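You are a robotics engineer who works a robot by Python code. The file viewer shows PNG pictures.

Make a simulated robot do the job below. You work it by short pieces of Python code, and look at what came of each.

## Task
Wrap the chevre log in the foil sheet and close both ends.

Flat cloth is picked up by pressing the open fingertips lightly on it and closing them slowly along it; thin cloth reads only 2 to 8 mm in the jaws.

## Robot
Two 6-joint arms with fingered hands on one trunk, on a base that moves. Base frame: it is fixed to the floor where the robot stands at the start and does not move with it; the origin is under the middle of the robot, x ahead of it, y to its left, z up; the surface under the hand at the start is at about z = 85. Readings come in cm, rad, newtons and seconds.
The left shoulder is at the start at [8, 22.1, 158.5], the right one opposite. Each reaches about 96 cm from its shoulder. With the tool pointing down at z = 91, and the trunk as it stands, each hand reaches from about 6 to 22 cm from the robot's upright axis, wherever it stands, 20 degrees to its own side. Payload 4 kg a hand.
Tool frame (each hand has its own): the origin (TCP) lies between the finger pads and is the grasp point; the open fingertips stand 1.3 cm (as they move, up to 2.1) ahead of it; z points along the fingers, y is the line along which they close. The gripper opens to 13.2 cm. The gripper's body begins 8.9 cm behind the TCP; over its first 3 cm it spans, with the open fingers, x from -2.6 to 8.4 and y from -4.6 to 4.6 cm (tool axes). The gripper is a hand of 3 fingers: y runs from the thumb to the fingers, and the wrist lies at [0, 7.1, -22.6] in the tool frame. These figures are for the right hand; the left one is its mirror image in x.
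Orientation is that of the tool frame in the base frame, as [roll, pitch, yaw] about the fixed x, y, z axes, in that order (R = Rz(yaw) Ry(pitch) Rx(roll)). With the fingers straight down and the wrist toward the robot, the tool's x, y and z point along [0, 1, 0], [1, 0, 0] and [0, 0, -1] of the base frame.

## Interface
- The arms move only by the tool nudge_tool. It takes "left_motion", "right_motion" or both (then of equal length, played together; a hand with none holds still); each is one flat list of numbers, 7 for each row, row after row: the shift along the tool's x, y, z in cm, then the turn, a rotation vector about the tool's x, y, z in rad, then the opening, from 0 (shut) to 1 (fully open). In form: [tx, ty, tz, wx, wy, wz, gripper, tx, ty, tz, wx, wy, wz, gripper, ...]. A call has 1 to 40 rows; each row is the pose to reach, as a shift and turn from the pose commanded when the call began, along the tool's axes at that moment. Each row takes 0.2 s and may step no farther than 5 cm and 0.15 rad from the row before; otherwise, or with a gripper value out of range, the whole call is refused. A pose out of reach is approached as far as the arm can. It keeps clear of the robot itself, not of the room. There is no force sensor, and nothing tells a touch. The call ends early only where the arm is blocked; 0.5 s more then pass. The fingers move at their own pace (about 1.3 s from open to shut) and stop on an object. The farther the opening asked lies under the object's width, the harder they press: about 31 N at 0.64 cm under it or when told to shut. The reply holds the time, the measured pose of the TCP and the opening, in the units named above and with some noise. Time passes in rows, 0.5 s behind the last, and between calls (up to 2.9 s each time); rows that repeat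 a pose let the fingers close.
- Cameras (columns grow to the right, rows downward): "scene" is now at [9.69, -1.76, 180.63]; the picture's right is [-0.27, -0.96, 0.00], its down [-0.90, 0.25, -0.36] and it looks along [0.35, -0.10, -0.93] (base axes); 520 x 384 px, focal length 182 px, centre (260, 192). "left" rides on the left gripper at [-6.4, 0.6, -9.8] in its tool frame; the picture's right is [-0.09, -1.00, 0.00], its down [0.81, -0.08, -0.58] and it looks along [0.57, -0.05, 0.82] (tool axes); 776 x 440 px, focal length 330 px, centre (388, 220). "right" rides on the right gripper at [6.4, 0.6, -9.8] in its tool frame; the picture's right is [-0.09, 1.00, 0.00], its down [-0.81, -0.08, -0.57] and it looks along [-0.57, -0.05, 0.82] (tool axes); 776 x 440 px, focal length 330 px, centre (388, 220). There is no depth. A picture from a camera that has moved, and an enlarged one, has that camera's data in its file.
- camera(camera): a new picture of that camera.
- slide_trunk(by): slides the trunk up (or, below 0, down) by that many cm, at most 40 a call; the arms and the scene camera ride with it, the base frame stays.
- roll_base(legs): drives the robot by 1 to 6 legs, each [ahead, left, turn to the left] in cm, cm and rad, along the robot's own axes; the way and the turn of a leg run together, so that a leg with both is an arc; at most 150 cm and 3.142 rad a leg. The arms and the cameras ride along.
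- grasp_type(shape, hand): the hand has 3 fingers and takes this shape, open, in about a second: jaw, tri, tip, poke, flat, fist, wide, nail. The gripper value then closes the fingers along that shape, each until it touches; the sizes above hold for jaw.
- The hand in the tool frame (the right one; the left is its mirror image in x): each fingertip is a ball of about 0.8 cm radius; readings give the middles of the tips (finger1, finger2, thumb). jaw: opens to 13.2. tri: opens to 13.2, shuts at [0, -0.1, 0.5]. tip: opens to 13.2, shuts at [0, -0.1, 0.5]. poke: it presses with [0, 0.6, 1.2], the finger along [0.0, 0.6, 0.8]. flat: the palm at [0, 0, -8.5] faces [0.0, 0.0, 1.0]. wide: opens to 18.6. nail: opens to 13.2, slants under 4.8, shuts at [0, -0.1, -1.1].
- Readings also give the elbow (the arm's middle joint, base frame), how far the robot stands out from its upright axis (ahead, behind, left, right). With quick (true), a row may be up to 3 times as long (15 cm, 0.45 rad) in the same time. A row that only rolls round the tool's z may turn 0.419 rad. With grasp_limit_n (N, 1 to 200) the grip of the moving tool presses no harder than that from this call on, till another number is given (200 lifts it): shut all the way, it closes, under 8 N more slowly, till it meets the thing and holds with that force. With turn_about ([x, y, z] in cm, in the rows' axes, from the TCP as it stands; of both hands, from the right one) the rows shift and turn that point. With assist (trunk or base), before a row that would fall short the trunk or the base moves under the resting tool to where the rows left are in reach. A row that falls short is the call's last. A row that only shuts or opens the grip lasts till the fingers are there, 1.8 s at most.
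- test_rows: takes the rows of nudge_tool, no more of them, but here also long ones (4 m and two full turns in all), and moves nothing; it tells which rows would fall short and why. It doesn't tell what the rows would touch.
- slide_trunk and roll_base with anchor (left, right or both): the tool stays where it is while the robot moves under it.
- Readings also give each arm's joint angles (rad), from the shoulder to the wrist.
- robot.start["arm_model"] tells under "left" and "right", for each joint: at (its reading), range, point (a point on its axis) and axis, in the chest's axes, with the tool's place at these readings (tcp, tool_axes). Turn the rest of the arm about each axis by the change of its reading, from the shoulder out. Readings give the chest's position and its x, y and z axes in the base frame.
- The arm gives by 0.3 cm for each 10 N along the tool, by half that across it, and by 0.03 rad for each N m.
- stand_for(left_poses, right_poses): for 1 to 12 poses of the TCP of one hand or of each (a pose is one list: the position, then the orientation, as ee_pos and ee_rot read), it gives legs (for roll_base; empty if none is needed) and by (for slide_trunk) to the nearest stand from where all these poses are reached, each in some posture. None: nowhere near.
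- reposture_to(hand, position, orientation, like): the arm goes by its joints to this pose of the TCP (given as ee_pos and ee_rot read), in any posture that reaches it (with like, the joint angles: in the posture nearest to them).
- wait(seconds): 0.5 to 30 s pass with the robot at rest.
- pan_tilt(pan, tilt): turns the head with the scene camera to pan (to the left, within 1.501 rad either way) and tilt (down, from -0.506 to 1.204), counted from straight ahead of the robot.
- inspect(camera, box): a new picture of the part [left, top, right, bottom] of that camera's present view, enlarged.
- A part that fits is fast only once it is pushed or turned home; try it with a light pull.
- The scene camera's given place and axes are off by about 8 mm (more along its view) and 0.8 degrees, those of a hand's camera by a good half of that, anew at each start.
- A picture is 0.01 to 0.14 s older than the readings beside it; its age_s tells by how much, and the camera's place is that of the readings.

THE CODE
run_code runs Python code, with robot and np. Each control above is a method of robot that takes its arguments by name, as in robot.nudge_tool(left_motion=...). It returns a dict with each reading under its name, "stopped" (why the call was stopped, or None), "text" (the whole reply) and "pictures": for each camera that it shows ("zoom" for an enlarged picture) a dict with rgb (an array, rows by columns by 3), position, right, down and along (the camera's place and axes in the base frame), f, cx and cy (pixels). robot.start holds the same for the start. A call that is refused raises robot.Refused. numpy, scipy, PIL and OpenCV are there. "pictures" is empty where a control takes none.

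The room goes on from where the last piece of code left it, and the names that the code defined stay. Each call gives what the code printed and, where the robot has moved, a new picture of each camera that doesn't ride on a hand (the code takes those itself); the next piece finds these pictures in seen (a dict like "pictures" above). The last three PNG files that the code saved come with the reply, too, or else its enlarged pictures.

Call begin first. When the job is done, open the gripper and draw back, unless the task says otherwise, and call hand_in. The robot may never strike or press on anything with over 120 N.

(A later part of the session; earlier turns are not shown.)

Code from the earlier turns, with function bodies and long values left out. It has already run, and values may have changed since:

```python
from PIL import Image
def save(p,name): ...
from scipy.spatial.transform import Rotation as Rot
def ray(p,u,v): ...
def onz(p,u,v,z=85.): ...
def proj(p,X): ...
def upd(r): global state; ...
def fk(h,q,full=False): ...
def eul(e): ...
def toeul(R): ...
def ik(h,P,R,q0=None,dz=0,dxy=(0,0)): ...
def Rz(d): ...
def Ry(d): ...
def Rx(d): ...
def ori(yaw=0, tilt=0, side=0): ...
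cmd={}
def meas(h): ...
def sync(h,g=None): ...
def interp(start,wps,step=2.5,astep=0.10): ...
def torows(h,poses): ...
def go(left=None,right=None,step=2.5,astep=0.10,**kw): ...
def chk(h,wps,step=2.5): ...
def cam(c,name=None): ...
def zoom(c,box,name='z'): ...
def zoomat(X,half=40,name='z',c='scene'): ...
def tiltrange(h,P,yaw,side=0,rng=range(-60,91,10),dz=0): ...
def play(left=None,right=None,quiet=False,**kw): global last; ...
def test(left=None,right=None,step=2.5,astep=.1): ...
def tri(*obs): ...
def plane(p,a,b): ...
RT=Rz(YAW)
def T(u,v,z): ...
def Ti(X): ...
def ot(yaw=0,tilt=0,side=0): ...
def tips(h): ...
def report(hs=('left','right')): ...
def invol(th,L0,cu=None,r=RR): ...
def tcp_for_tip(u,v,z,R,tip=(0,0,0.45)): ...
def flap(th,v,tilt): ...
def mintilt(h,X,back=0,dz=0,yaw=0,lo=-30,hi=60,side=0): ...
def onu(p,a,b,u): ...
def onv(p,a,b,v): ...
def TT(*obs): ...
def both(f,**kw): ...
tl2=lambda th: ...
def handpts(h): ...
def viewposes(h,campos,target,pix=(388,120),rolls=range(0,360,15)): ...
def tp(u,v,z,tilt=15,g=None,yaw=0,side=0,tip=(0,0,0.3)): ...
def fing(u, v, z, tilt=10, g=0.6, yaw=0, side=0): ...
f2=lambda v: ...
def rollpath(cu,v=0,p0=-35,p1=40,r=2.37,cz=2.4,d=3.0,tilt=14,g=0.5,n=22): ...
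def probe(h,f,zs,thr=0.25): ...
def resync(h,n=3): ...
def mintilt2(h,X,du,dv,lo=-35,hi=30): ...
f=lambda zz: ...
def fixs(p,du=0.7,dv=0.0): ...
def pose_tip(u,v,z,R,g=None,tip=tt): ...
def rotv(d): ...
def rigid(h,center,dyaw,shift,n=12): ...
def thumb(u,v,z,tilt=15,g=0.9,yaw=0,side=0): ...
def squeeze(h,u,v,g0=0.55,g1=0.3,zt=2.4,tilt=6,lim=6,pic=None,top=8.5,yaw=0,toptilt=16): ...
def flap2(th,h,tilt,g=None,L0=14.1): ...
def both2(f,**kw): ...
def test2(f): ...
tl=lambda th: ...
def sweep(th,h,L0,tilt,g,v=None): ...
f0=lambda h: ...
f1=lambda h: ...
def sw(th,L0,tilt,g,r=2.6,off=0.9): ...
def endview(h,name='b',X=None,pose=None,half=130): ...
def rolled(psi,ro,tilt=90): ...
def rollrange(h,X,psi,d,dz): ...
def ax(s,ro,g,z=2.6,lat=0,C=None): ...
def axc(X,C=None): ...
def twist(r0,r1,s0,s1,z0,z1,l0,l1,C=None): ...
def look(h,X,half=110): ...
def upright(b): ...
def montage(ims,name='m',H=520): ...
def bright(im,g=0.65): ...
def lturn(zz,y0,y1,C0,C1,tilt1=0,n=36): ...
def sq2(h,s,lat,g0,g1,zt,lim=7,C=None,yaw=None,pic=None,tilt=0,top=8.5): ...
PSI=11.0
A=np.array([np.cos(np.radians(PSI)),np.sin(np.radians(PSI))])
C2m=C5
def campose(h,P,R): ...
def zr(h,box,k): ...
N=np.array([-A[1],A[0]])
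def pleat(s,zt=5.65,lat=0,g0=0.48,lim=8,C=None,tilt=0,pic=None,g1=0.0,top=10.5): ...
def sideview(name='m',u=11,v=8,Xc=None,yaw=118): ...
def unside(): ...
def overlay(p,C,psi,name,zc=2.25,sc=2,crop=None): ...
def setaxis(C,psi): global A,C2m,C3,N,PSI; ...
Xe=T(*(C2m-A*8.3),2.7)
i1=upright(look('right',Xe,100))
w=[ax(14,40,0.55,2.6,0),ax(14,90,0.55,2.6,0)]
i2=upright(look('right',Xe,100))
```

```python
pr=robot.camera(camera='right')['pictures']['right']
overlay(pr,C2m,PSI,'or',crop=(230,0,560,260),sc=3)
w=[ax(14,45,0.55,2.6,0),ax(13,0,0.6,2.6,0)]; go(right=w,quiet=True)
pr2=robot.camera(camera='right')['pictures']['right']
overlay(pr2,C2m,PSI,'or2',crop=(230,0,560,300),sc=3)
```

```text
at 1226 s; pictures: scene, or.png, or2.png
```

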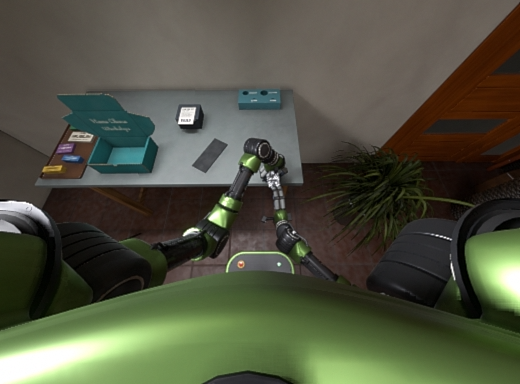

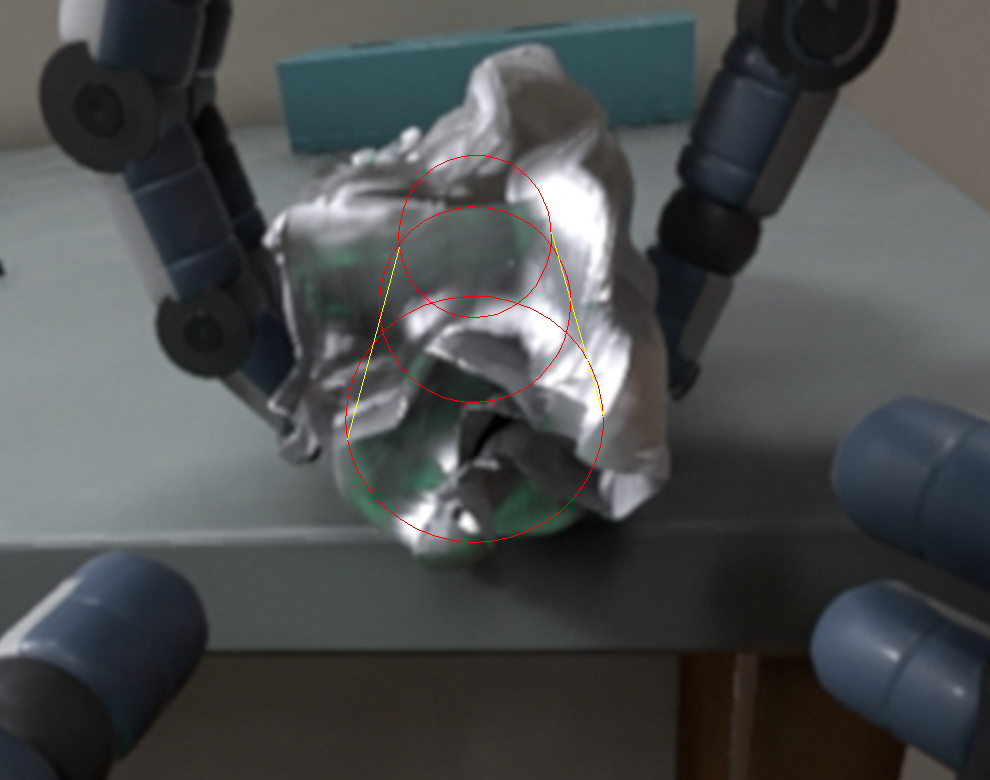

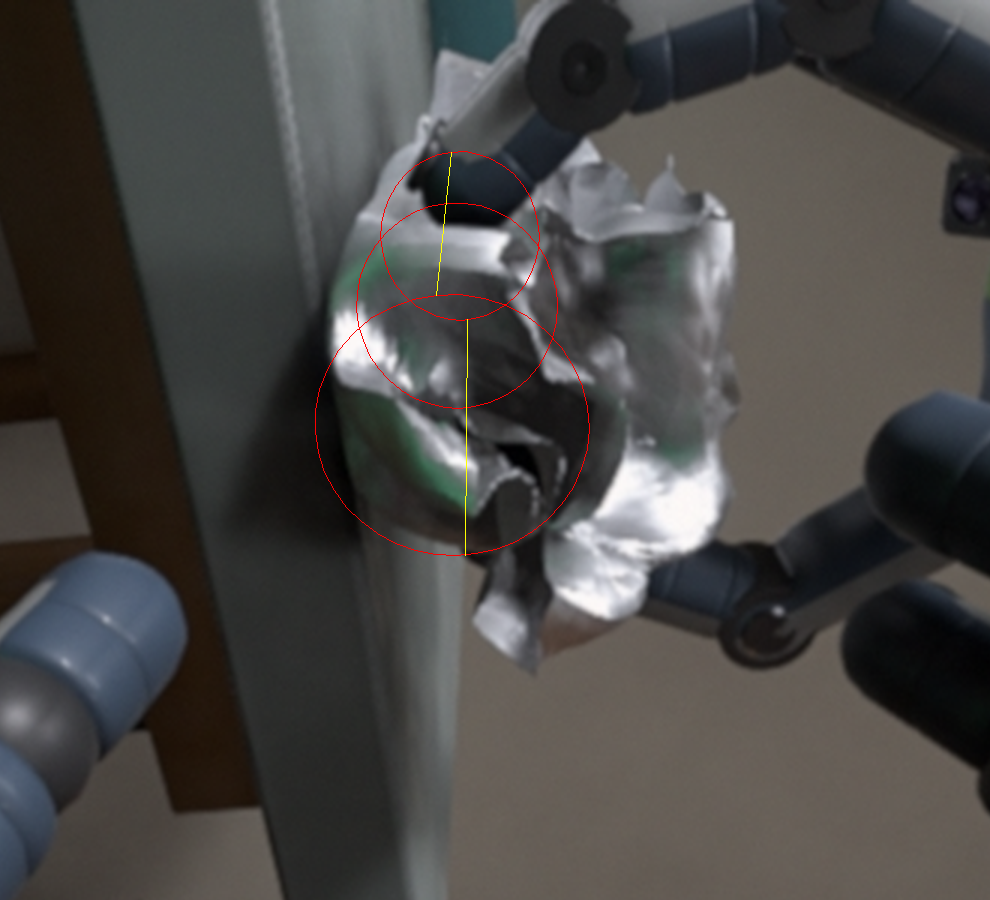

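```python
w=[ax(16,45,0.6,3,0),ax(18,90,0.7,2.5,0)]; assert test(right=w); go(right=w,quiet=True)
def gp(s,t,g,back=0,dy=0,z=2.27,C=None,off=0.33):
    C=C2m if C is None else C; p=C-A*s
    return tp(p[0],p[1],z,t,g,yaw=PSI+90,tip=(0,dy,0.45+off+back))
go(left=[gp(5.3-4.5,0,None)],step=0.6,quiet=True); setaxis(C2m+A*4.5,PSI)
print(C2m)
for t in (-25,25): print(t,test(left=[gp(5.3,t,None)]),test(left=[gp(0,t,None),gp(0,t,None,7)]))
go(left=[gp(5.3,t,None) for t in (5,10,15,20,24)],astep=0.06)
go(right=[ax(15,90,0.7,3.0,0)],quiet=True)
cam('right','r'); cam('left','l')
```

```text
[10.92 -3.31]
-25 True True
25 True True
left: T=[ 5.68 -4.33  3.09] err=[-0.03 -0.02  0.11] aerr=[ 0.12  0.3  -0.09] gap=4.67 tips=[[6.57, -1.15, 3.94], [4.09, -1.3, 3.86], [5.97, -6.96, 1.4]]
at 1237 s; pictures: scene, r.png, l.png
```

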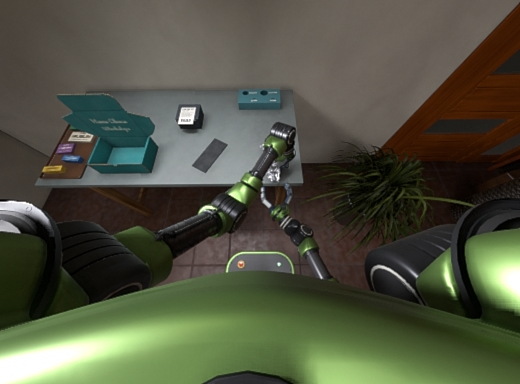

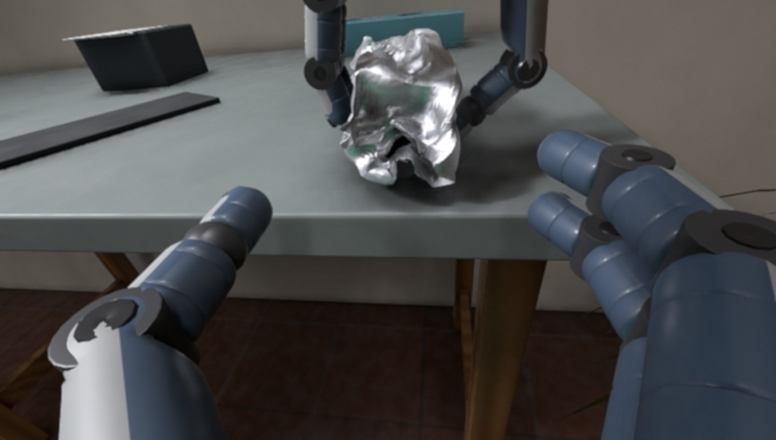

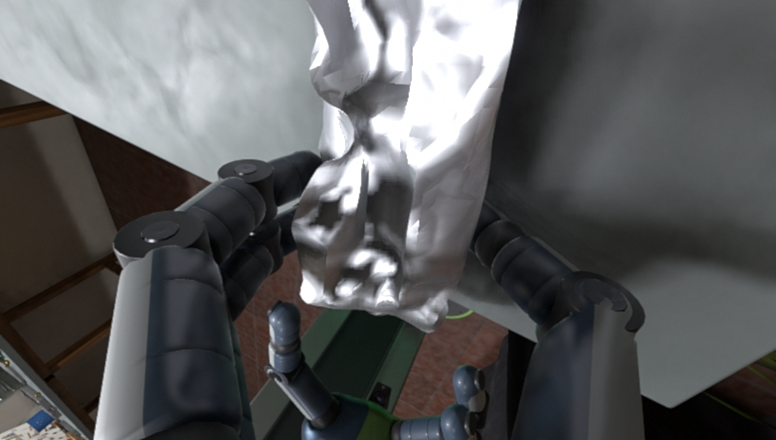

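```python
def release(s,t,g=0.6,back=7.5):
    h=0.7+6.75*g
    go(left=[gp(s,t,0.43,dy=-0.1)+(3,),gp(s,t,g,dy=-(h-3.6)*np.sign(t))+(3,)],quiet=True)
    go(left=[gp(s,t,g,back,dy=-(h-3.6)*np.sign(t))],step=1.0,quiet=True)
release(5.3,24)
cam('right','r0')
w=[gp(0,0,0.7,8.5),gp(0,-23,0.7,7,dy=1.6)]
assert test(left=w); go(left=w)
pr=robot.camera(camera='right')['pictures']['right']; overlay(pr,C2m,PSI,'or',crop=(230,0,560,260),sc=3)
p=robot.camera(camera='left')['pictures']['left']; overlay(p,C2m,PSI,'ol',crop=(170,0,610,400),sc=2)
```

```text
left: T=[10.74 -1.62 10.02] err=[ 0.02  0.13 -0.04] aerr=[-0.07 -0.01 -0.15] gap=9.1 tips=[[11.31, 3.25, 7.43], [8.96, 2.94, 7.45], [11.3, -6.81, 11.84]]
at 1246 s; pictures: scene, r0.png, or.png, ol.png
```

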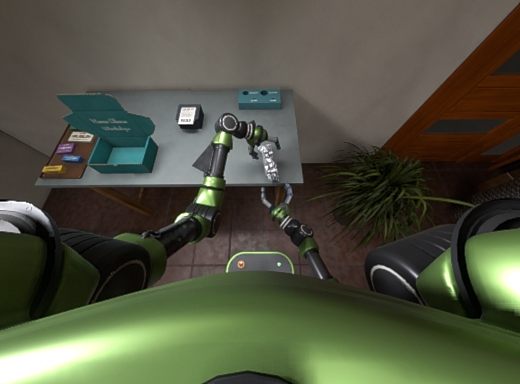

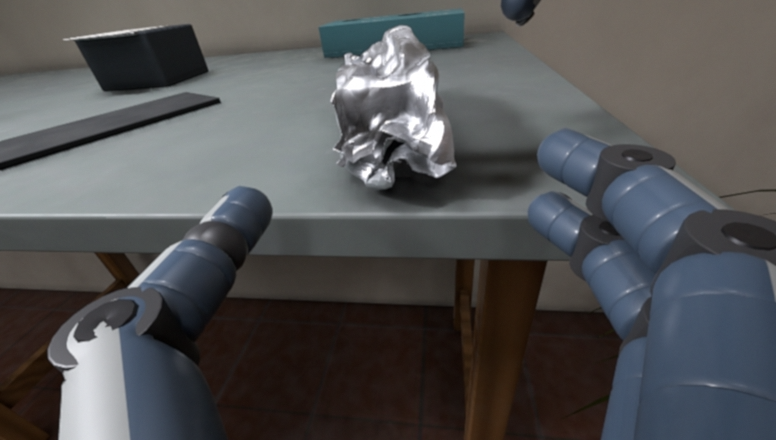

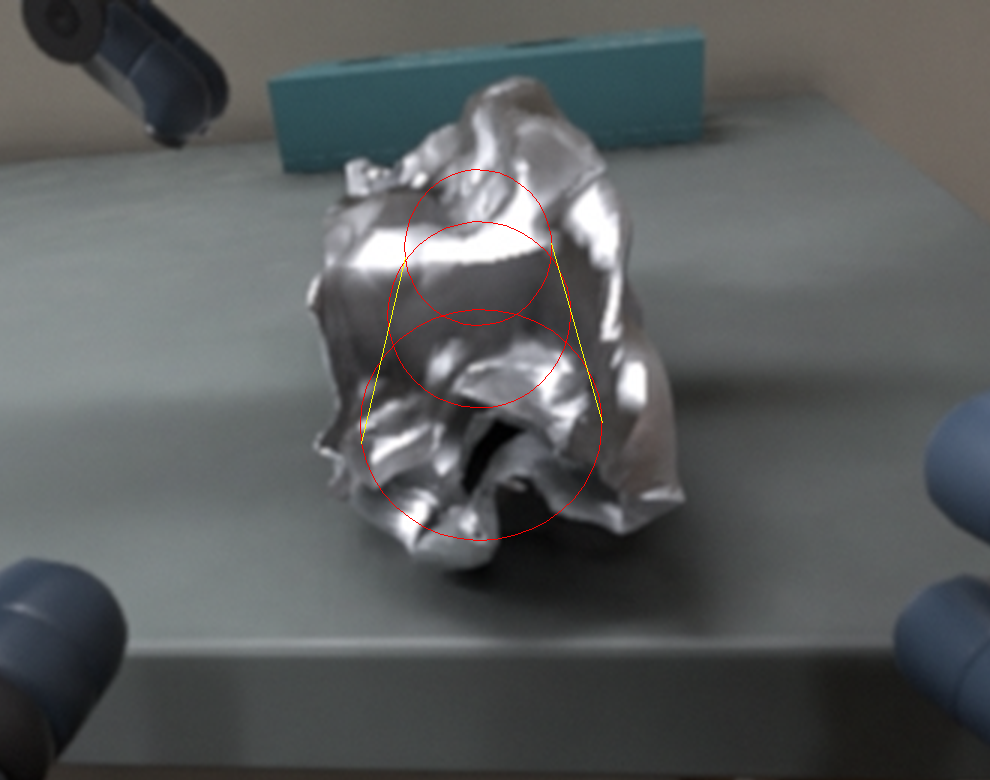

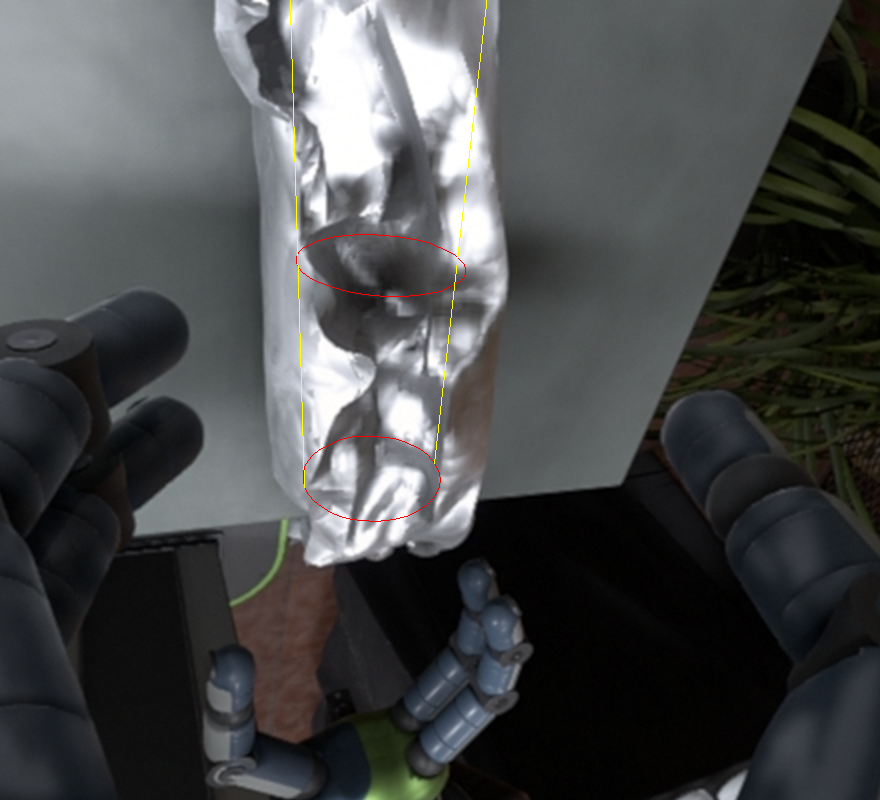

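```python
setaxis(C2m+N*0.7,PSI)
def grab(s,t,g=0.7,back=7,lim=8,clear=3.75):
    h=0.7+6.75*g; dy=-(h-clear)*np.sign(t) if t else 0
    w=[gp(s,t,g,back,dy=dy),gp(s,t,g,0,dy=dy)]
    assert test(left=w); go(left=w[:1],quiet=True); go(left=w[1:],step=1.0,quiet=True)
    go(left=[gp(s,t,0.42,dy=0.1*np.sign(t))+(5,),gp(s,t,0.25)+(4,),(None,None,None,3)],grasp_limit_n=lim)
def turn(s,t0,t1,dl=0):
    n=int(abs(t1-t0)/4)+1
    go(left=[gp(s,t0+(t1-t0)*k,None,C=C2m+N*dl*k) for k in np.linspace(0,1,n+1)[1:]],astep=0.08)
    setaxis(C2m+N*dl,PSI)
grab(0,-23); cam('right','r0')
turn(0,-23,24); cam('right','r'); cam('left','l')
```

```text
left: T=[10.71 -2.29  2.98] err=[-0.08  0.02 -0.01] aerr=[-0.07 -0.01 -0.15] gap=4.48 tips=[[11.59, 0.53, 1.35], [9.21, 0.21, 1.33], [11.09, -5.27, 3.91]]
left: T=[10.89 -3.15  3.17] err=[ 0.02 -0.22  0.19] aerr=[-0.21  0.15 -0.04] gap=4.55 tips=[[11.72, 0.01, 4.01], [9.34, -0.3, 4.0], [11.23, -5.86, 1.61]]
at 1255 s; pictures: scene, r0.png, r.png, l.png
```

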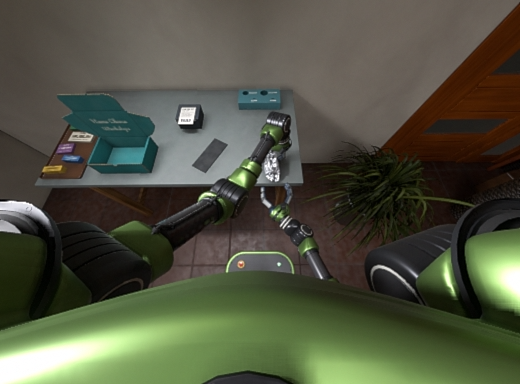

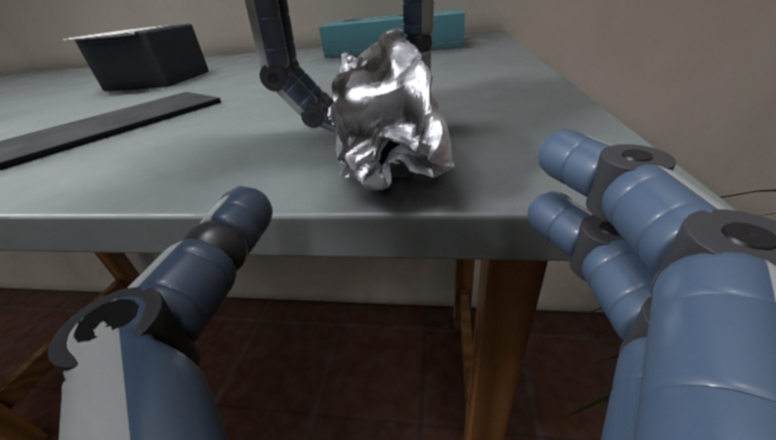

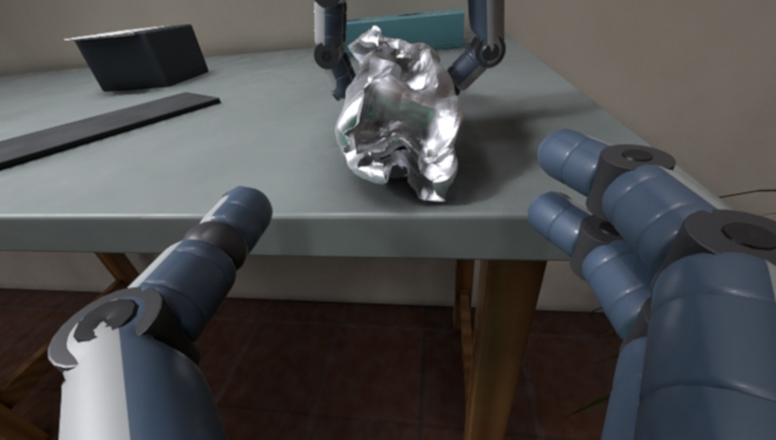

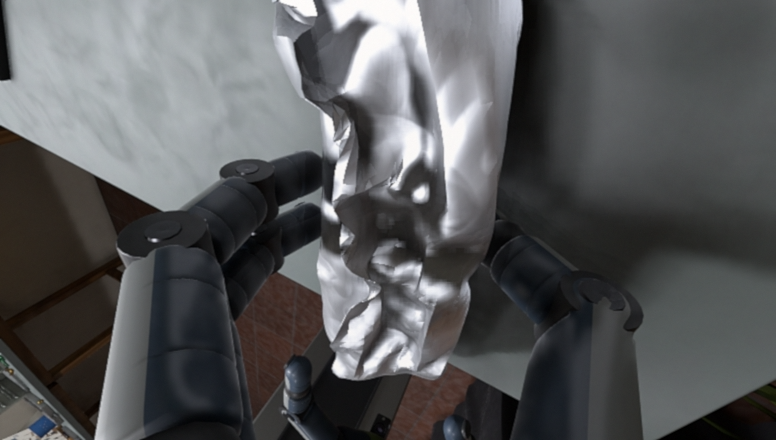

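```python
go(left=[gp(0,24,None,z=2.42,C=C2m-N*0.15)],quiet=False); setaxis(C2m-N*0.15,PSI)
release(0,24)
w=[gp(0,0,0.7,8.5),gp(0,-23,0.7,7,dy=1.6)]
assert test(left=w); go(left=w,quiet=True)
def both(crop=(230,0,560,260)):
    pr=robot.camera(camera='right')['pictures']['right']; overlay(pr,C2m,PSI,'or',crop=crop,sc=2)
    p=robot.camera(camera='left')['pictures']['left']; overlay(p,C2m,PSI,'ol',crop=(170,0,610,400),sc=2)
    montage([np.asarray(Image.open('or.png')),np.asarray(Image.open('ol.png'))],'m',640)
    import os; os.remove('or.png'); os.remove('ol.png')
both()
```

```text
left: T=[10.9  -3.18  3.18] err=[ 0.01 -0.1   0.05] aerr=[-0.08  0.05 -0.04] gap=4.57 tips=[[11.73, -0.02, 4.03], [9.35, -0.34, 4.01], [11.24, -5.89, 1.62]]
at 1264 s; pictures: scene, m.png
```

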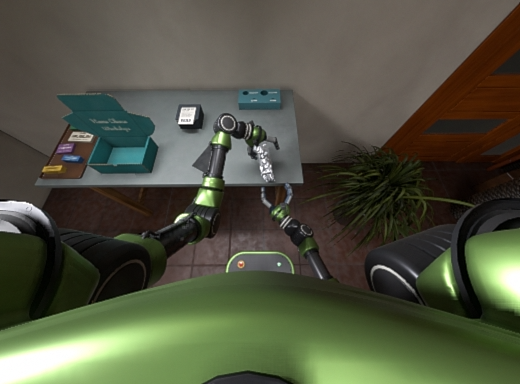

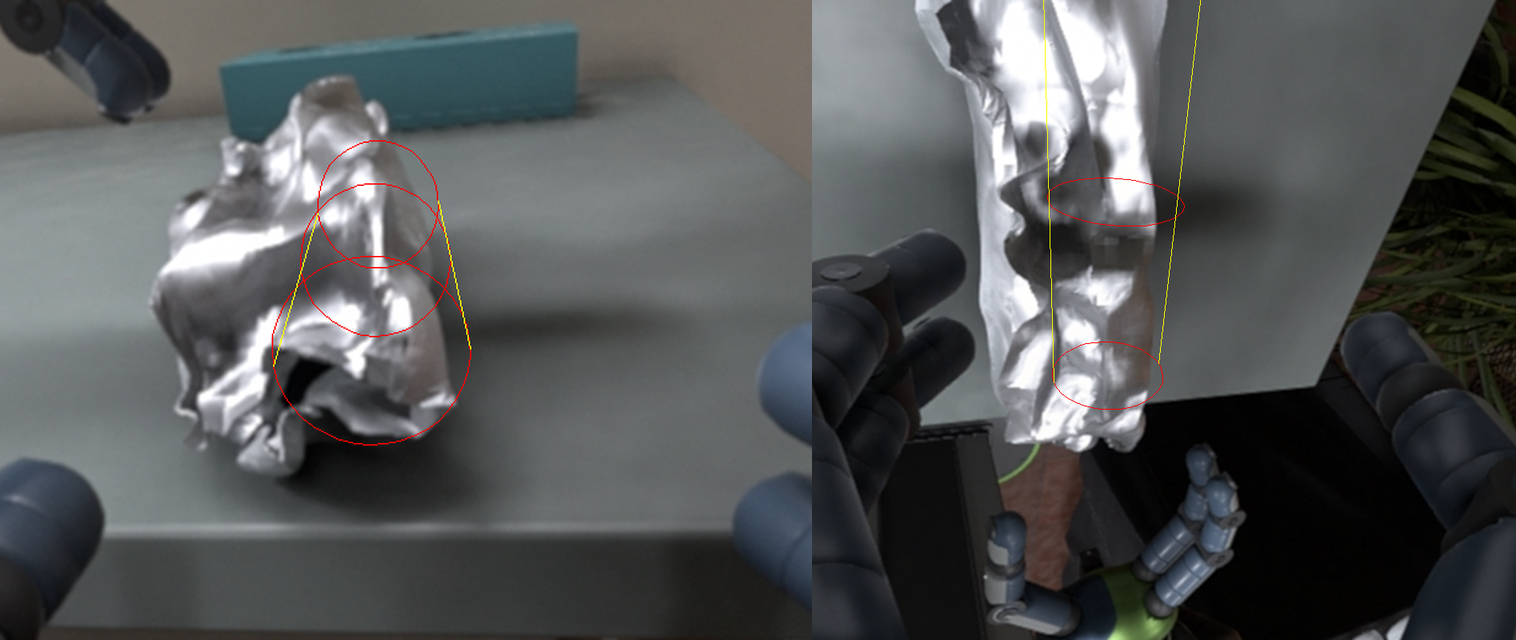

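```python
setaxis(C2m+N*1.6,PSI)
go(left=[gp(-2,0,0.6,9)],quiet=True)
go(right=[ax(20,45,0.5,6,-1),ax(20,0,0.5,9,-2)],quiet=True)
r=upd(robot.grasp_type(shape='poke',hand='right')); print(r['right_fingertips'],r['right_finger_gap'])
cam('right','r')
p=robot.camera(camera='left')['pictures']['left']; overlay(p,C2m,PSI,'ol',crop=(170,0,610,400),sc=2)
```

```text
[[1.14, 1.3, -2.12], [-1.18, 1.3, -2.09], [-0.05, 2.59, -1.22]] 0.0
at 1271 s; pictures: scene, r.png, ol.png
```

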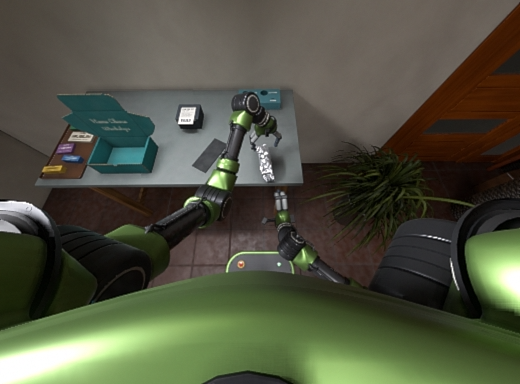

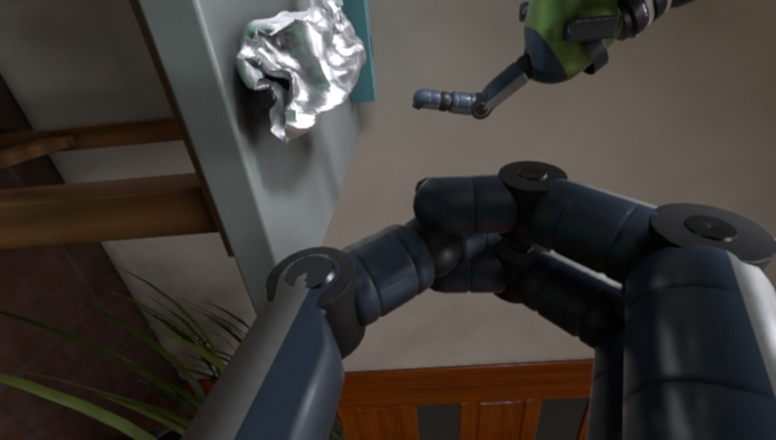

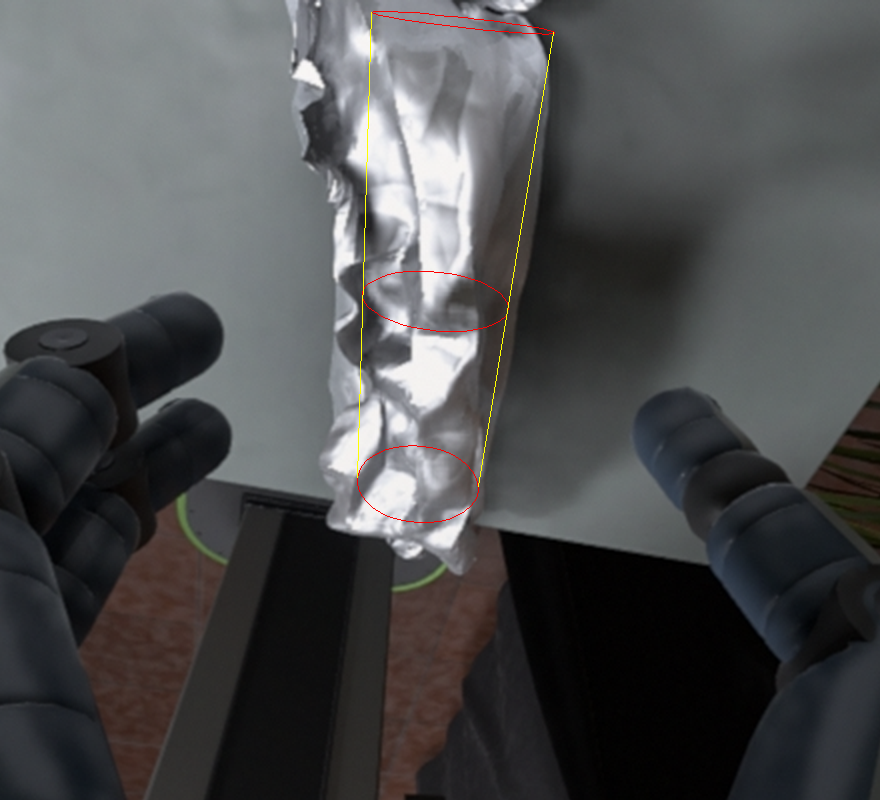

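```python
r=upd(robot.wait(seconds=1.5)); print(r['right_fingertips'],r['right_finger_gap'],r['right_shape'])
go(right=[(None,None,1.0,6)],quiet=True); print(last['right_fingertips'],last['right_finger_gap'])
cam('right','r')
```

```text
[[1.21, 1.35, -2.36], [-1.14, 1.41, -2.17], [0.04, 2.6, -1.44]] 0.0 poke
[[1.21, 1.35, -2.36], [-1.14, 1.41, -2.17], [0.04, 2.6, -1.44]] 0.0
at 1302 s; pictures: scene, r.png
```

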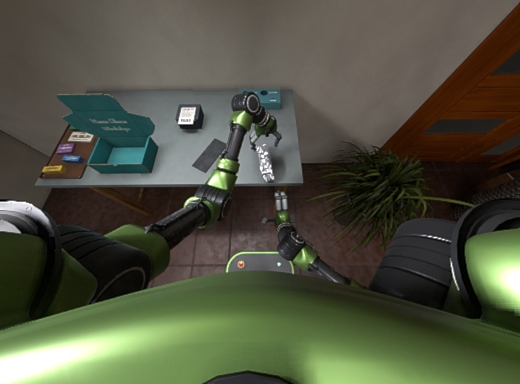

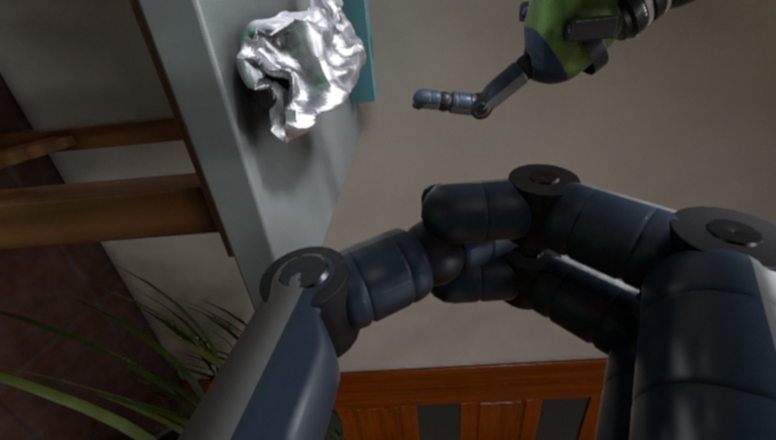

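```python
r=upd(robot.grasp_type(shape='jaw',hand='right')); print(r['t'],r['right_fingertips'],r['right_finger_gap'])
r=upd(robot.wait(seconds=1.0)); print(r['t'],r['right_fingertips'],r['right_finger_gap'])
cam('right','r0')
```

```text
1303.3 [[1.16, 7.12, 0.56], [-1.15, 7.2, 0.59], [0.03, -6.99, 0.62]] 13.09
1304.3 [[1.22, 7.43, 0.54], [-1.17, 7.43, 0.47], [0.0, -7.49, 0.4]] 13.2
at 1304 s; pictures: scene, r0.png
```

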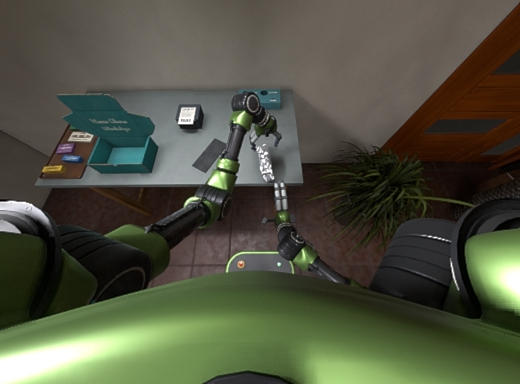

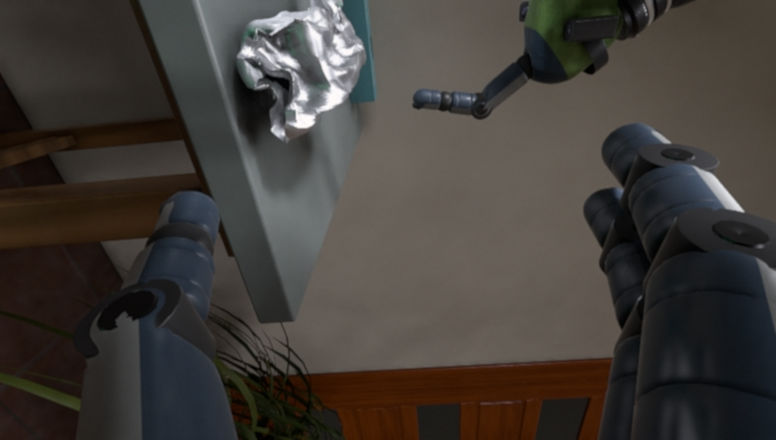

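```python
r=upd(robot.grasp_type(shape='flat',hand='right')); r=upd(robot.wait(seconds=1.0)); print(r['t'],r['right_fingertips'],r['right_finger_gap'])
cam('right','r0'); zoomat(T(-14,-8,9),40,'z')
r=upd(robot.grasp_type(shape='jaw',hand='right')); r=upd(robot.wait(seconds=0.5))
r=upd(robot.grasp_type(shape='poke',hand='right')); r=upd(robot.wait(seconds=1.0)); print(r['t'],r['right_fingertips'],r['right_finger_gap'])
cam('right','r1')
r=upd(robot.grasp_type(shape='jaw',hand='right')); r=upd(robot.wait(seconds=0.5)); print(r['t'],r['right_fingertips'],r['right_finger_gap'])
```

```text
1306.2 [[1.18, 2.54, 1.59], [-1.18, 2.36, 1.67], [0.01, 2.26, 0.11]] 0.0
1310.2 [[1.03, 1.38, -2.11], [-1.16, 1.41, -2.11], [0.01, 2.66, -1.39]] 0.02
1311.7 [[1.26, 7.44, 0.44], [-1.21, 7.47, 0.47], [0.01, -7.48, 0.42]] 13.2
at 1312 s; pictures: scene, r0.png, z.png, r1.png
```

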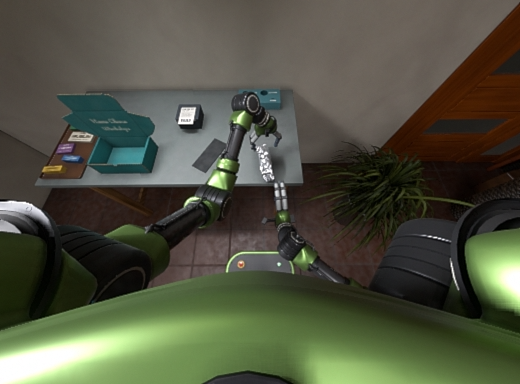

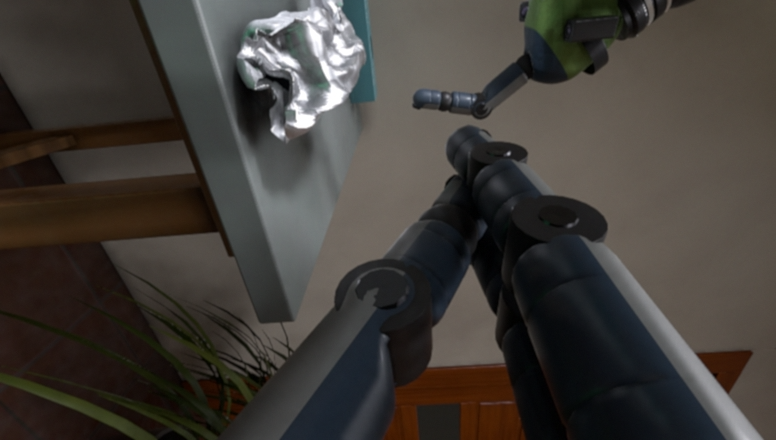

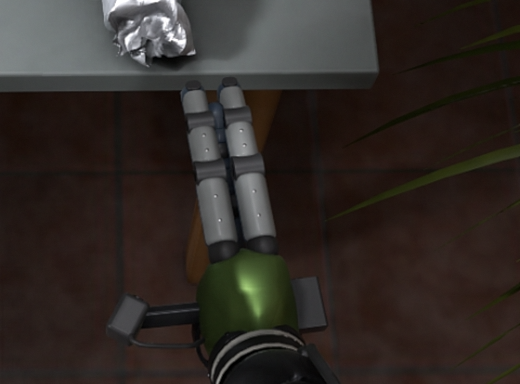

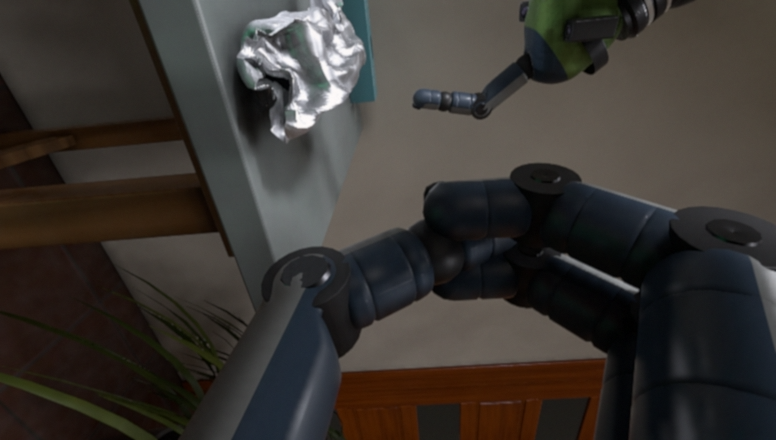

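```python
setaxis(C2m+N*0.25,PSI)
cmd['right'][2]=1.0
grab(-4.8,0,g=0.6,back=8,lim=8)
turn(-4.8,0,15)
def Rxm(a): return Rot.from_rotvec([np.radians(a),0,0]).as_matrix()
def Rym(a): return Rot.from_rotvec([0,np.radians(a),0]).as_matrix()
def edge(s,phi,r,pitch=2,zc=2.27,lo=-25,hi=35):
    R=rolled(PSI,90+np.clip(phi,lo,hi))@Rym(-pitch)@Rxm(-7)
    p=C2m-A*s-N*r*np.sin(np.radians(phi))
    return pose_tip(p[0],p[1],zc+r*np.cos(np.radians(phi)),R,None,tip=(-1.18,2.45,1.6))
P,R,_=edge(0,0,3.5,10); print(RT.T@R)
w=[ax(20,45,1,9,-3),edge(13,55,5.5),edge(0.3,55,5.5),edge(0.3,55,3.7)]+[edge(0.3,f,3.65) for f in range(45,-50,-10)]
print(test(right=w))
cam('right','r'); cam('left','l')
```

```text
left: T=[15.32 -0.26  3.09] err=[-0.05  0.04  0.04] aerr=[0.2  0.03 0.02] gap=4.69 tips=[[16.1, 3.17, 2.57], [13.73, 2.89, 2.6], [15.72, -3.23, 2.68]]
left: T=[15.27 -0.49  3.03] err=[-0.13  0.02  0.01] aerr=[-0.32  0.13  0.14] gap=4.69 tips=[[16.04, 2.97, 3.35], [13.66, 2.68, 3.39], [15.65, -3.26, 1.88]]
[[ 0.17  0.01  0.99]
 [ 0.02 -1.    0.01]
 [ 0.98  0.02 -0.17]]
True
at 1319 s; pictures: scene, r.png, l.png
```

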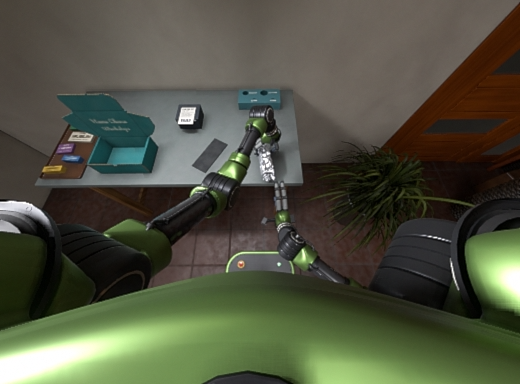

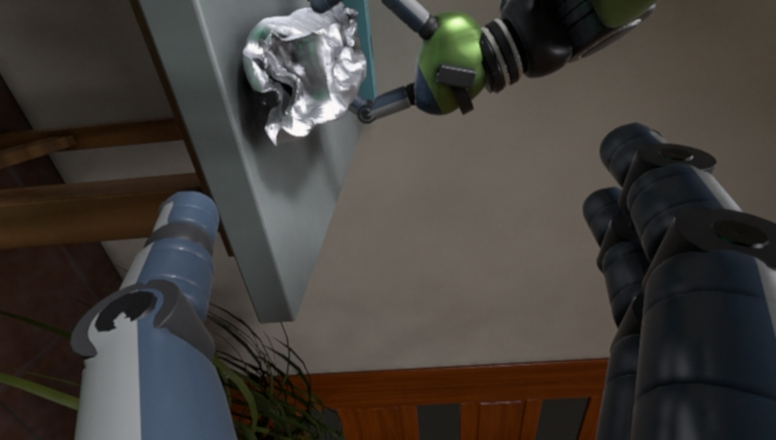

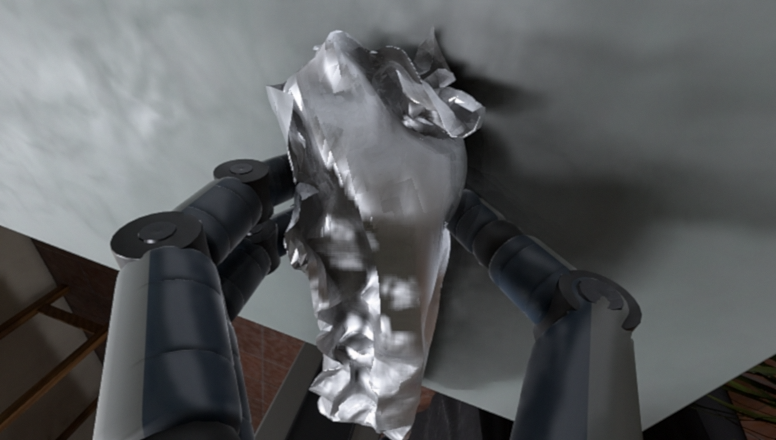

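```python
r=upd(robot.grasp_type(shape='flat',hand='right')); cmd['right'][2]=1.0
w=[ax(20,45,1,9,-3),edge(13,60,6.0),edge(0.5,60,6.0)]
assert test(right=w); go(right=w,step=1.5)
print(last['right_fingertips'])
pr=robot.camera(camera='right')['pictures']['right']; overlay(pr,C2m,PSI,'or',sc=1); cam('left','l'); zoomat(T(6,-3,3),34,'z')
```

```text
right: T=[ 9.32 -4.99  7.78] err=[-0.05 -0.12  0.  ] aerr=[-0.05 -0.04 -0.15] gap=0.02 tips=[[11.04, -7.52, 7.32], [10.71, -6.21, 5.32], [9.44, -6.69, 6.59]]
[[1.23, 2.32, 1.63], [-1.18, 2.37, 1.56], [-0.01, 2.07, 0.15]]
at 1327 s; pictures: scene, or.png, l.png, z.png
```

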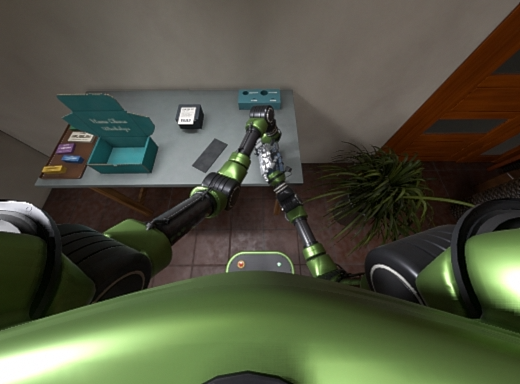

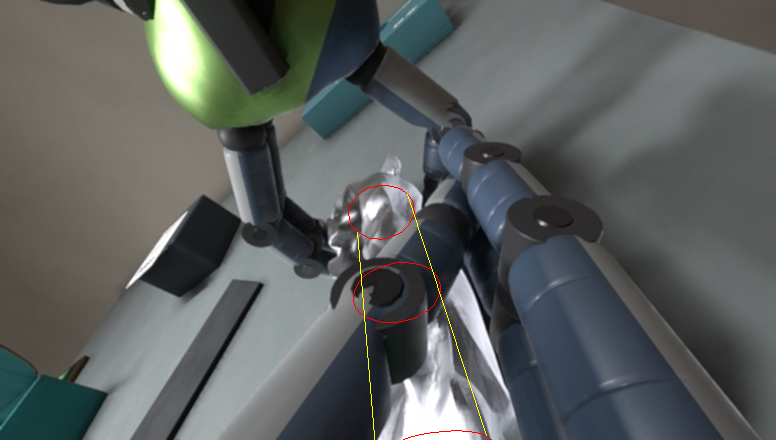

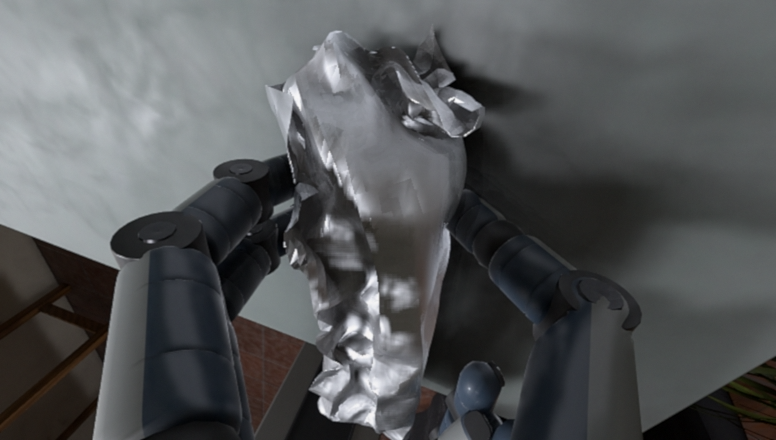

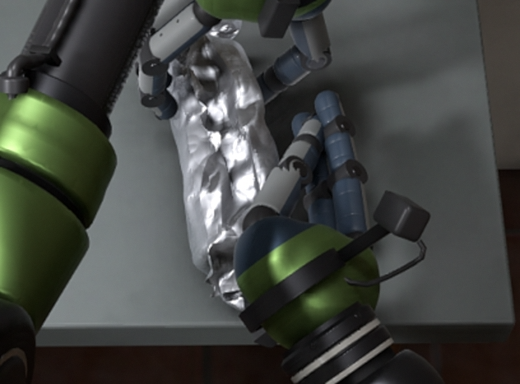

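```python
go(right=[edge(0.3,60,4.6),edge(0.3,55,3.8)],step=0.5)
go(right=[edge(0.3,f,3.7) for f in range(45,-1,-9)],step=0.6,astep=0.08); report(['left'])
cam('left','l0')
go(right=[edge(0.3,f,3.65) for f in range(-9,-46,-9)],step=0.6,astep=0.08); report(['left'])
cam('left','l'); cam('right','r')
```

```text
right: T=[ 9.37 -2.91  7.  ] err=[ 0.08 -0.13  0.04] aerr=[-0.19  0.1  -0.21] gap=0.02 tips=[[11.09, -5.44, 6.54], [10.75, -4.13, 4.54], [9.48, -4.61, 5.81]]
right: T=[8.94 1.42 7.37] err=[ 0.21 -0.05  0.18] aerr=[ 0.04 -0.12 -0.32] gap=0.02 tips=[[10.62, -0.8, 8.53], [10.37, -0.12, 6.16], [9.21, -0.58, 7.39]]
left: T=[15.27 -0.47  3.01] err=[-0.13  0.04 -0.01] aerr=[-0.25  0.08  0.13] gap=4.7 tips=[[15.98, 3.06, 3.33], [13.63, 2.72, 3.23], [15.65, -3.24, 1.86]]
right: T=[8.48 4.28 4.83] err=[ 0.12 -0.02 -0.02] aerr=[-0.17 -0.14 -0.08] gap=0.02 tips=[[10.07, 2.79, 6.91], [9.91, 2.28, 4.43], [8.73, 2.4, 5.72]]
left: T=[15.27 -0.47  3.02] err=[-0.13  0.04 -0.  ] aerr=[-0.25  0.08  0.13] gap=4.7 tips=[[15.98, 3.06, 3.34], [13.63, 2.72, 3.24], [15.65, -3.24, 1.87]]
at 1334 s; pictures: scene, l0.png, l.png, r.png
```

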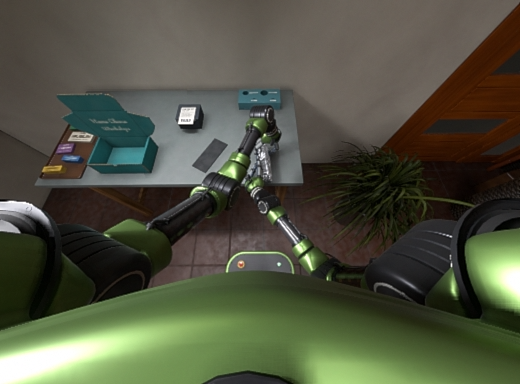

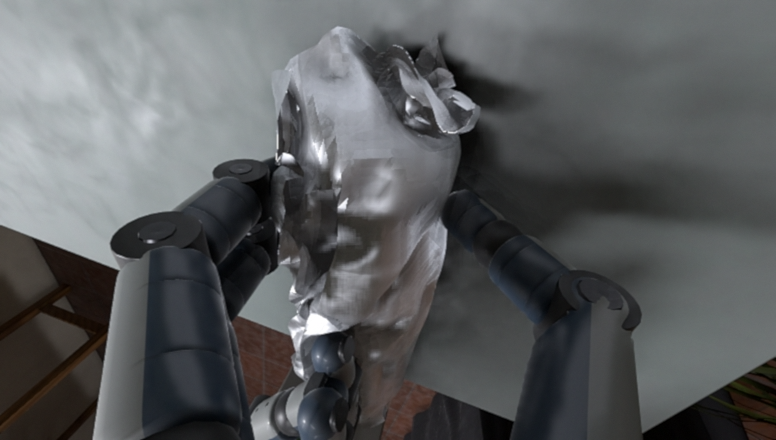

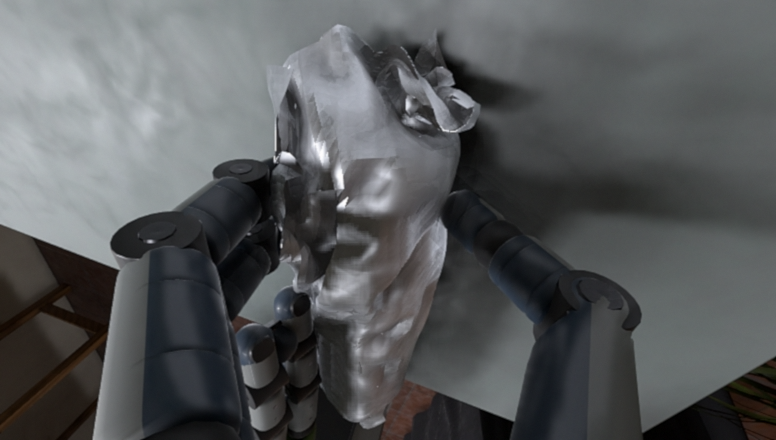

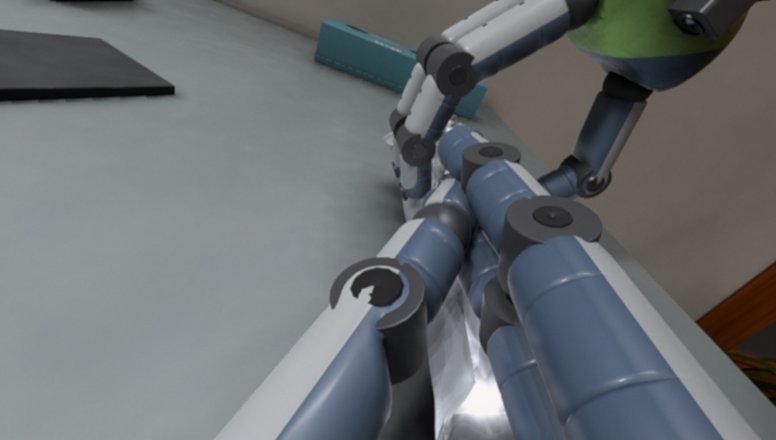

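```python
print(last['right_fingertips'])
go(right=[edge(0.3,-52,3.55),edge(0.3,-58,3.5)],step=0.5,astep=0.08); print(last['right_fingertips'])
go(right=[edge(0.3,-55,4.6),edge(1,-45,6.0)],step=0.6,quiet=True)
cam('left','l')
w=[edge(17,-30,6.0),ax(19,90,None,2.5,-2.5)]; assert test(right=w); go(right=w,quiet=True)
pr=robot.camera(camera='right')['pictures']['right']; overlay(pr,C2m,PSI,'or',crop=(180,0,560,260),sc=3)
zoomat(T(9,-1,3),26,'z')
```

```text
[[1.21, 2.23, 1.63], [-1.25, 1.63, 1.41], [0.0, 2.08, 0.26]]
right: T=[8.38 4.59 4.07] err=[ 0.07 -0.09 -0.05] aerr=[-0.17 -0.14 -0.08] gap=0.02 tips=[[9.94, 3.03, 6.16], [9.8, 2.59, 3.67], [8.56, 2.56, 4.94]]
[[1.19, 2.29, 1.6], [-1.25, 1.63, 1.41], [-0.08, 2.21, 0.19]]
right hand would fall short: row 9, 10, 11, 12 (row 9: joint 6 at its end (1 is at the shoulder); short by 1.1 cm and 0.052 rad; another posture of the arm reaches the last pose; with assist the robot looks for a place from which the rows are in reach)
right fingertips at the last pose, as now bent (base frame): [[22.9, -21.9, 88.7], [22.8, -21.5, 86.3], [21.4, -22.0, 87.5]]
Traceback (most recent call last):
  File "code193", line 5, in <module>
    w=[edge(17,-30,6.0),ax(19,90,None,2.5,-2.5)]; assert test(right=w); go(right=w,quiet=True)
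                                                         ~~~~^^^^^^^^^
AssertionError
at 1339 s; pictures: scene, l.png
```

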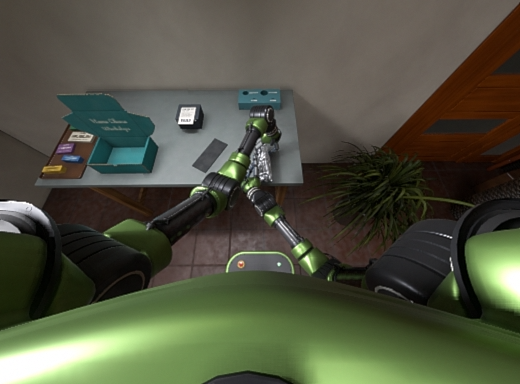

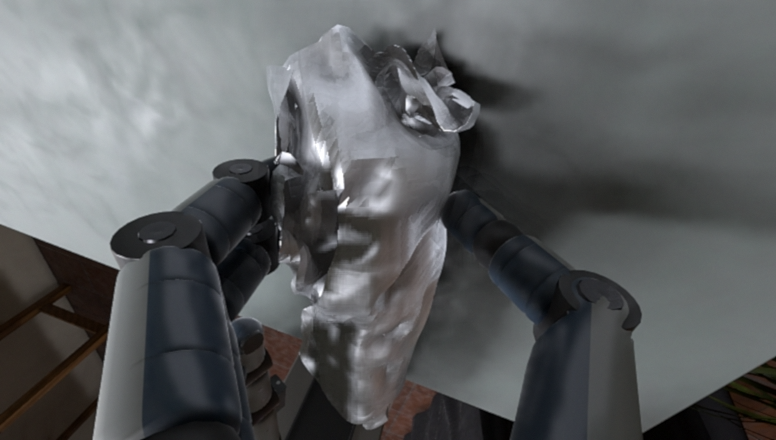

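```python
w=[edge(13,-30,6.0),ax(17,70,None,4,0)]; assert test(right=w); go(right=w,quiet=True)
r=upd(robot.grasp_type(shape='jaw',hand='right')); cmd['right'][2]=1.0
w=[ax(15,90,0.8,2.5,0)]; assert test(right=w); go(right=w,quiet=True)
pr=robot.camera(camera='right')['pictures']['right']; overlay(pr,C2m,PSI,'or',crop=(230,0,560,240),sc=3)
zoomat(T(9,-1,3),26,'z')
```

```text
right hand would fall short: row 7, 8, 9 (row 7: the arm can't take that pose from this posture; short by 0.5 cm and 0.017 rad; another posture of the arm reaches the last pose; with assist the robot looks for a place from which the rows are in reach)
right fingertips at the last pose, as now bent (base frame): [[24.2, -18.6, 90.9], [24.3, -18.9, 88.5], [22.9, -19.0, 89.7]]
Traceback (most recent call last):
  File "code194", line 1, in <module>
    w=[edge(13,-30,6.0),ax(17,70,None,4,0)]; assert test(right=w); go(right=w,quiet=True)
                                                    ~~~~^^^^^^^^^
AssertionError
at 1339 s; pictures: scene
```

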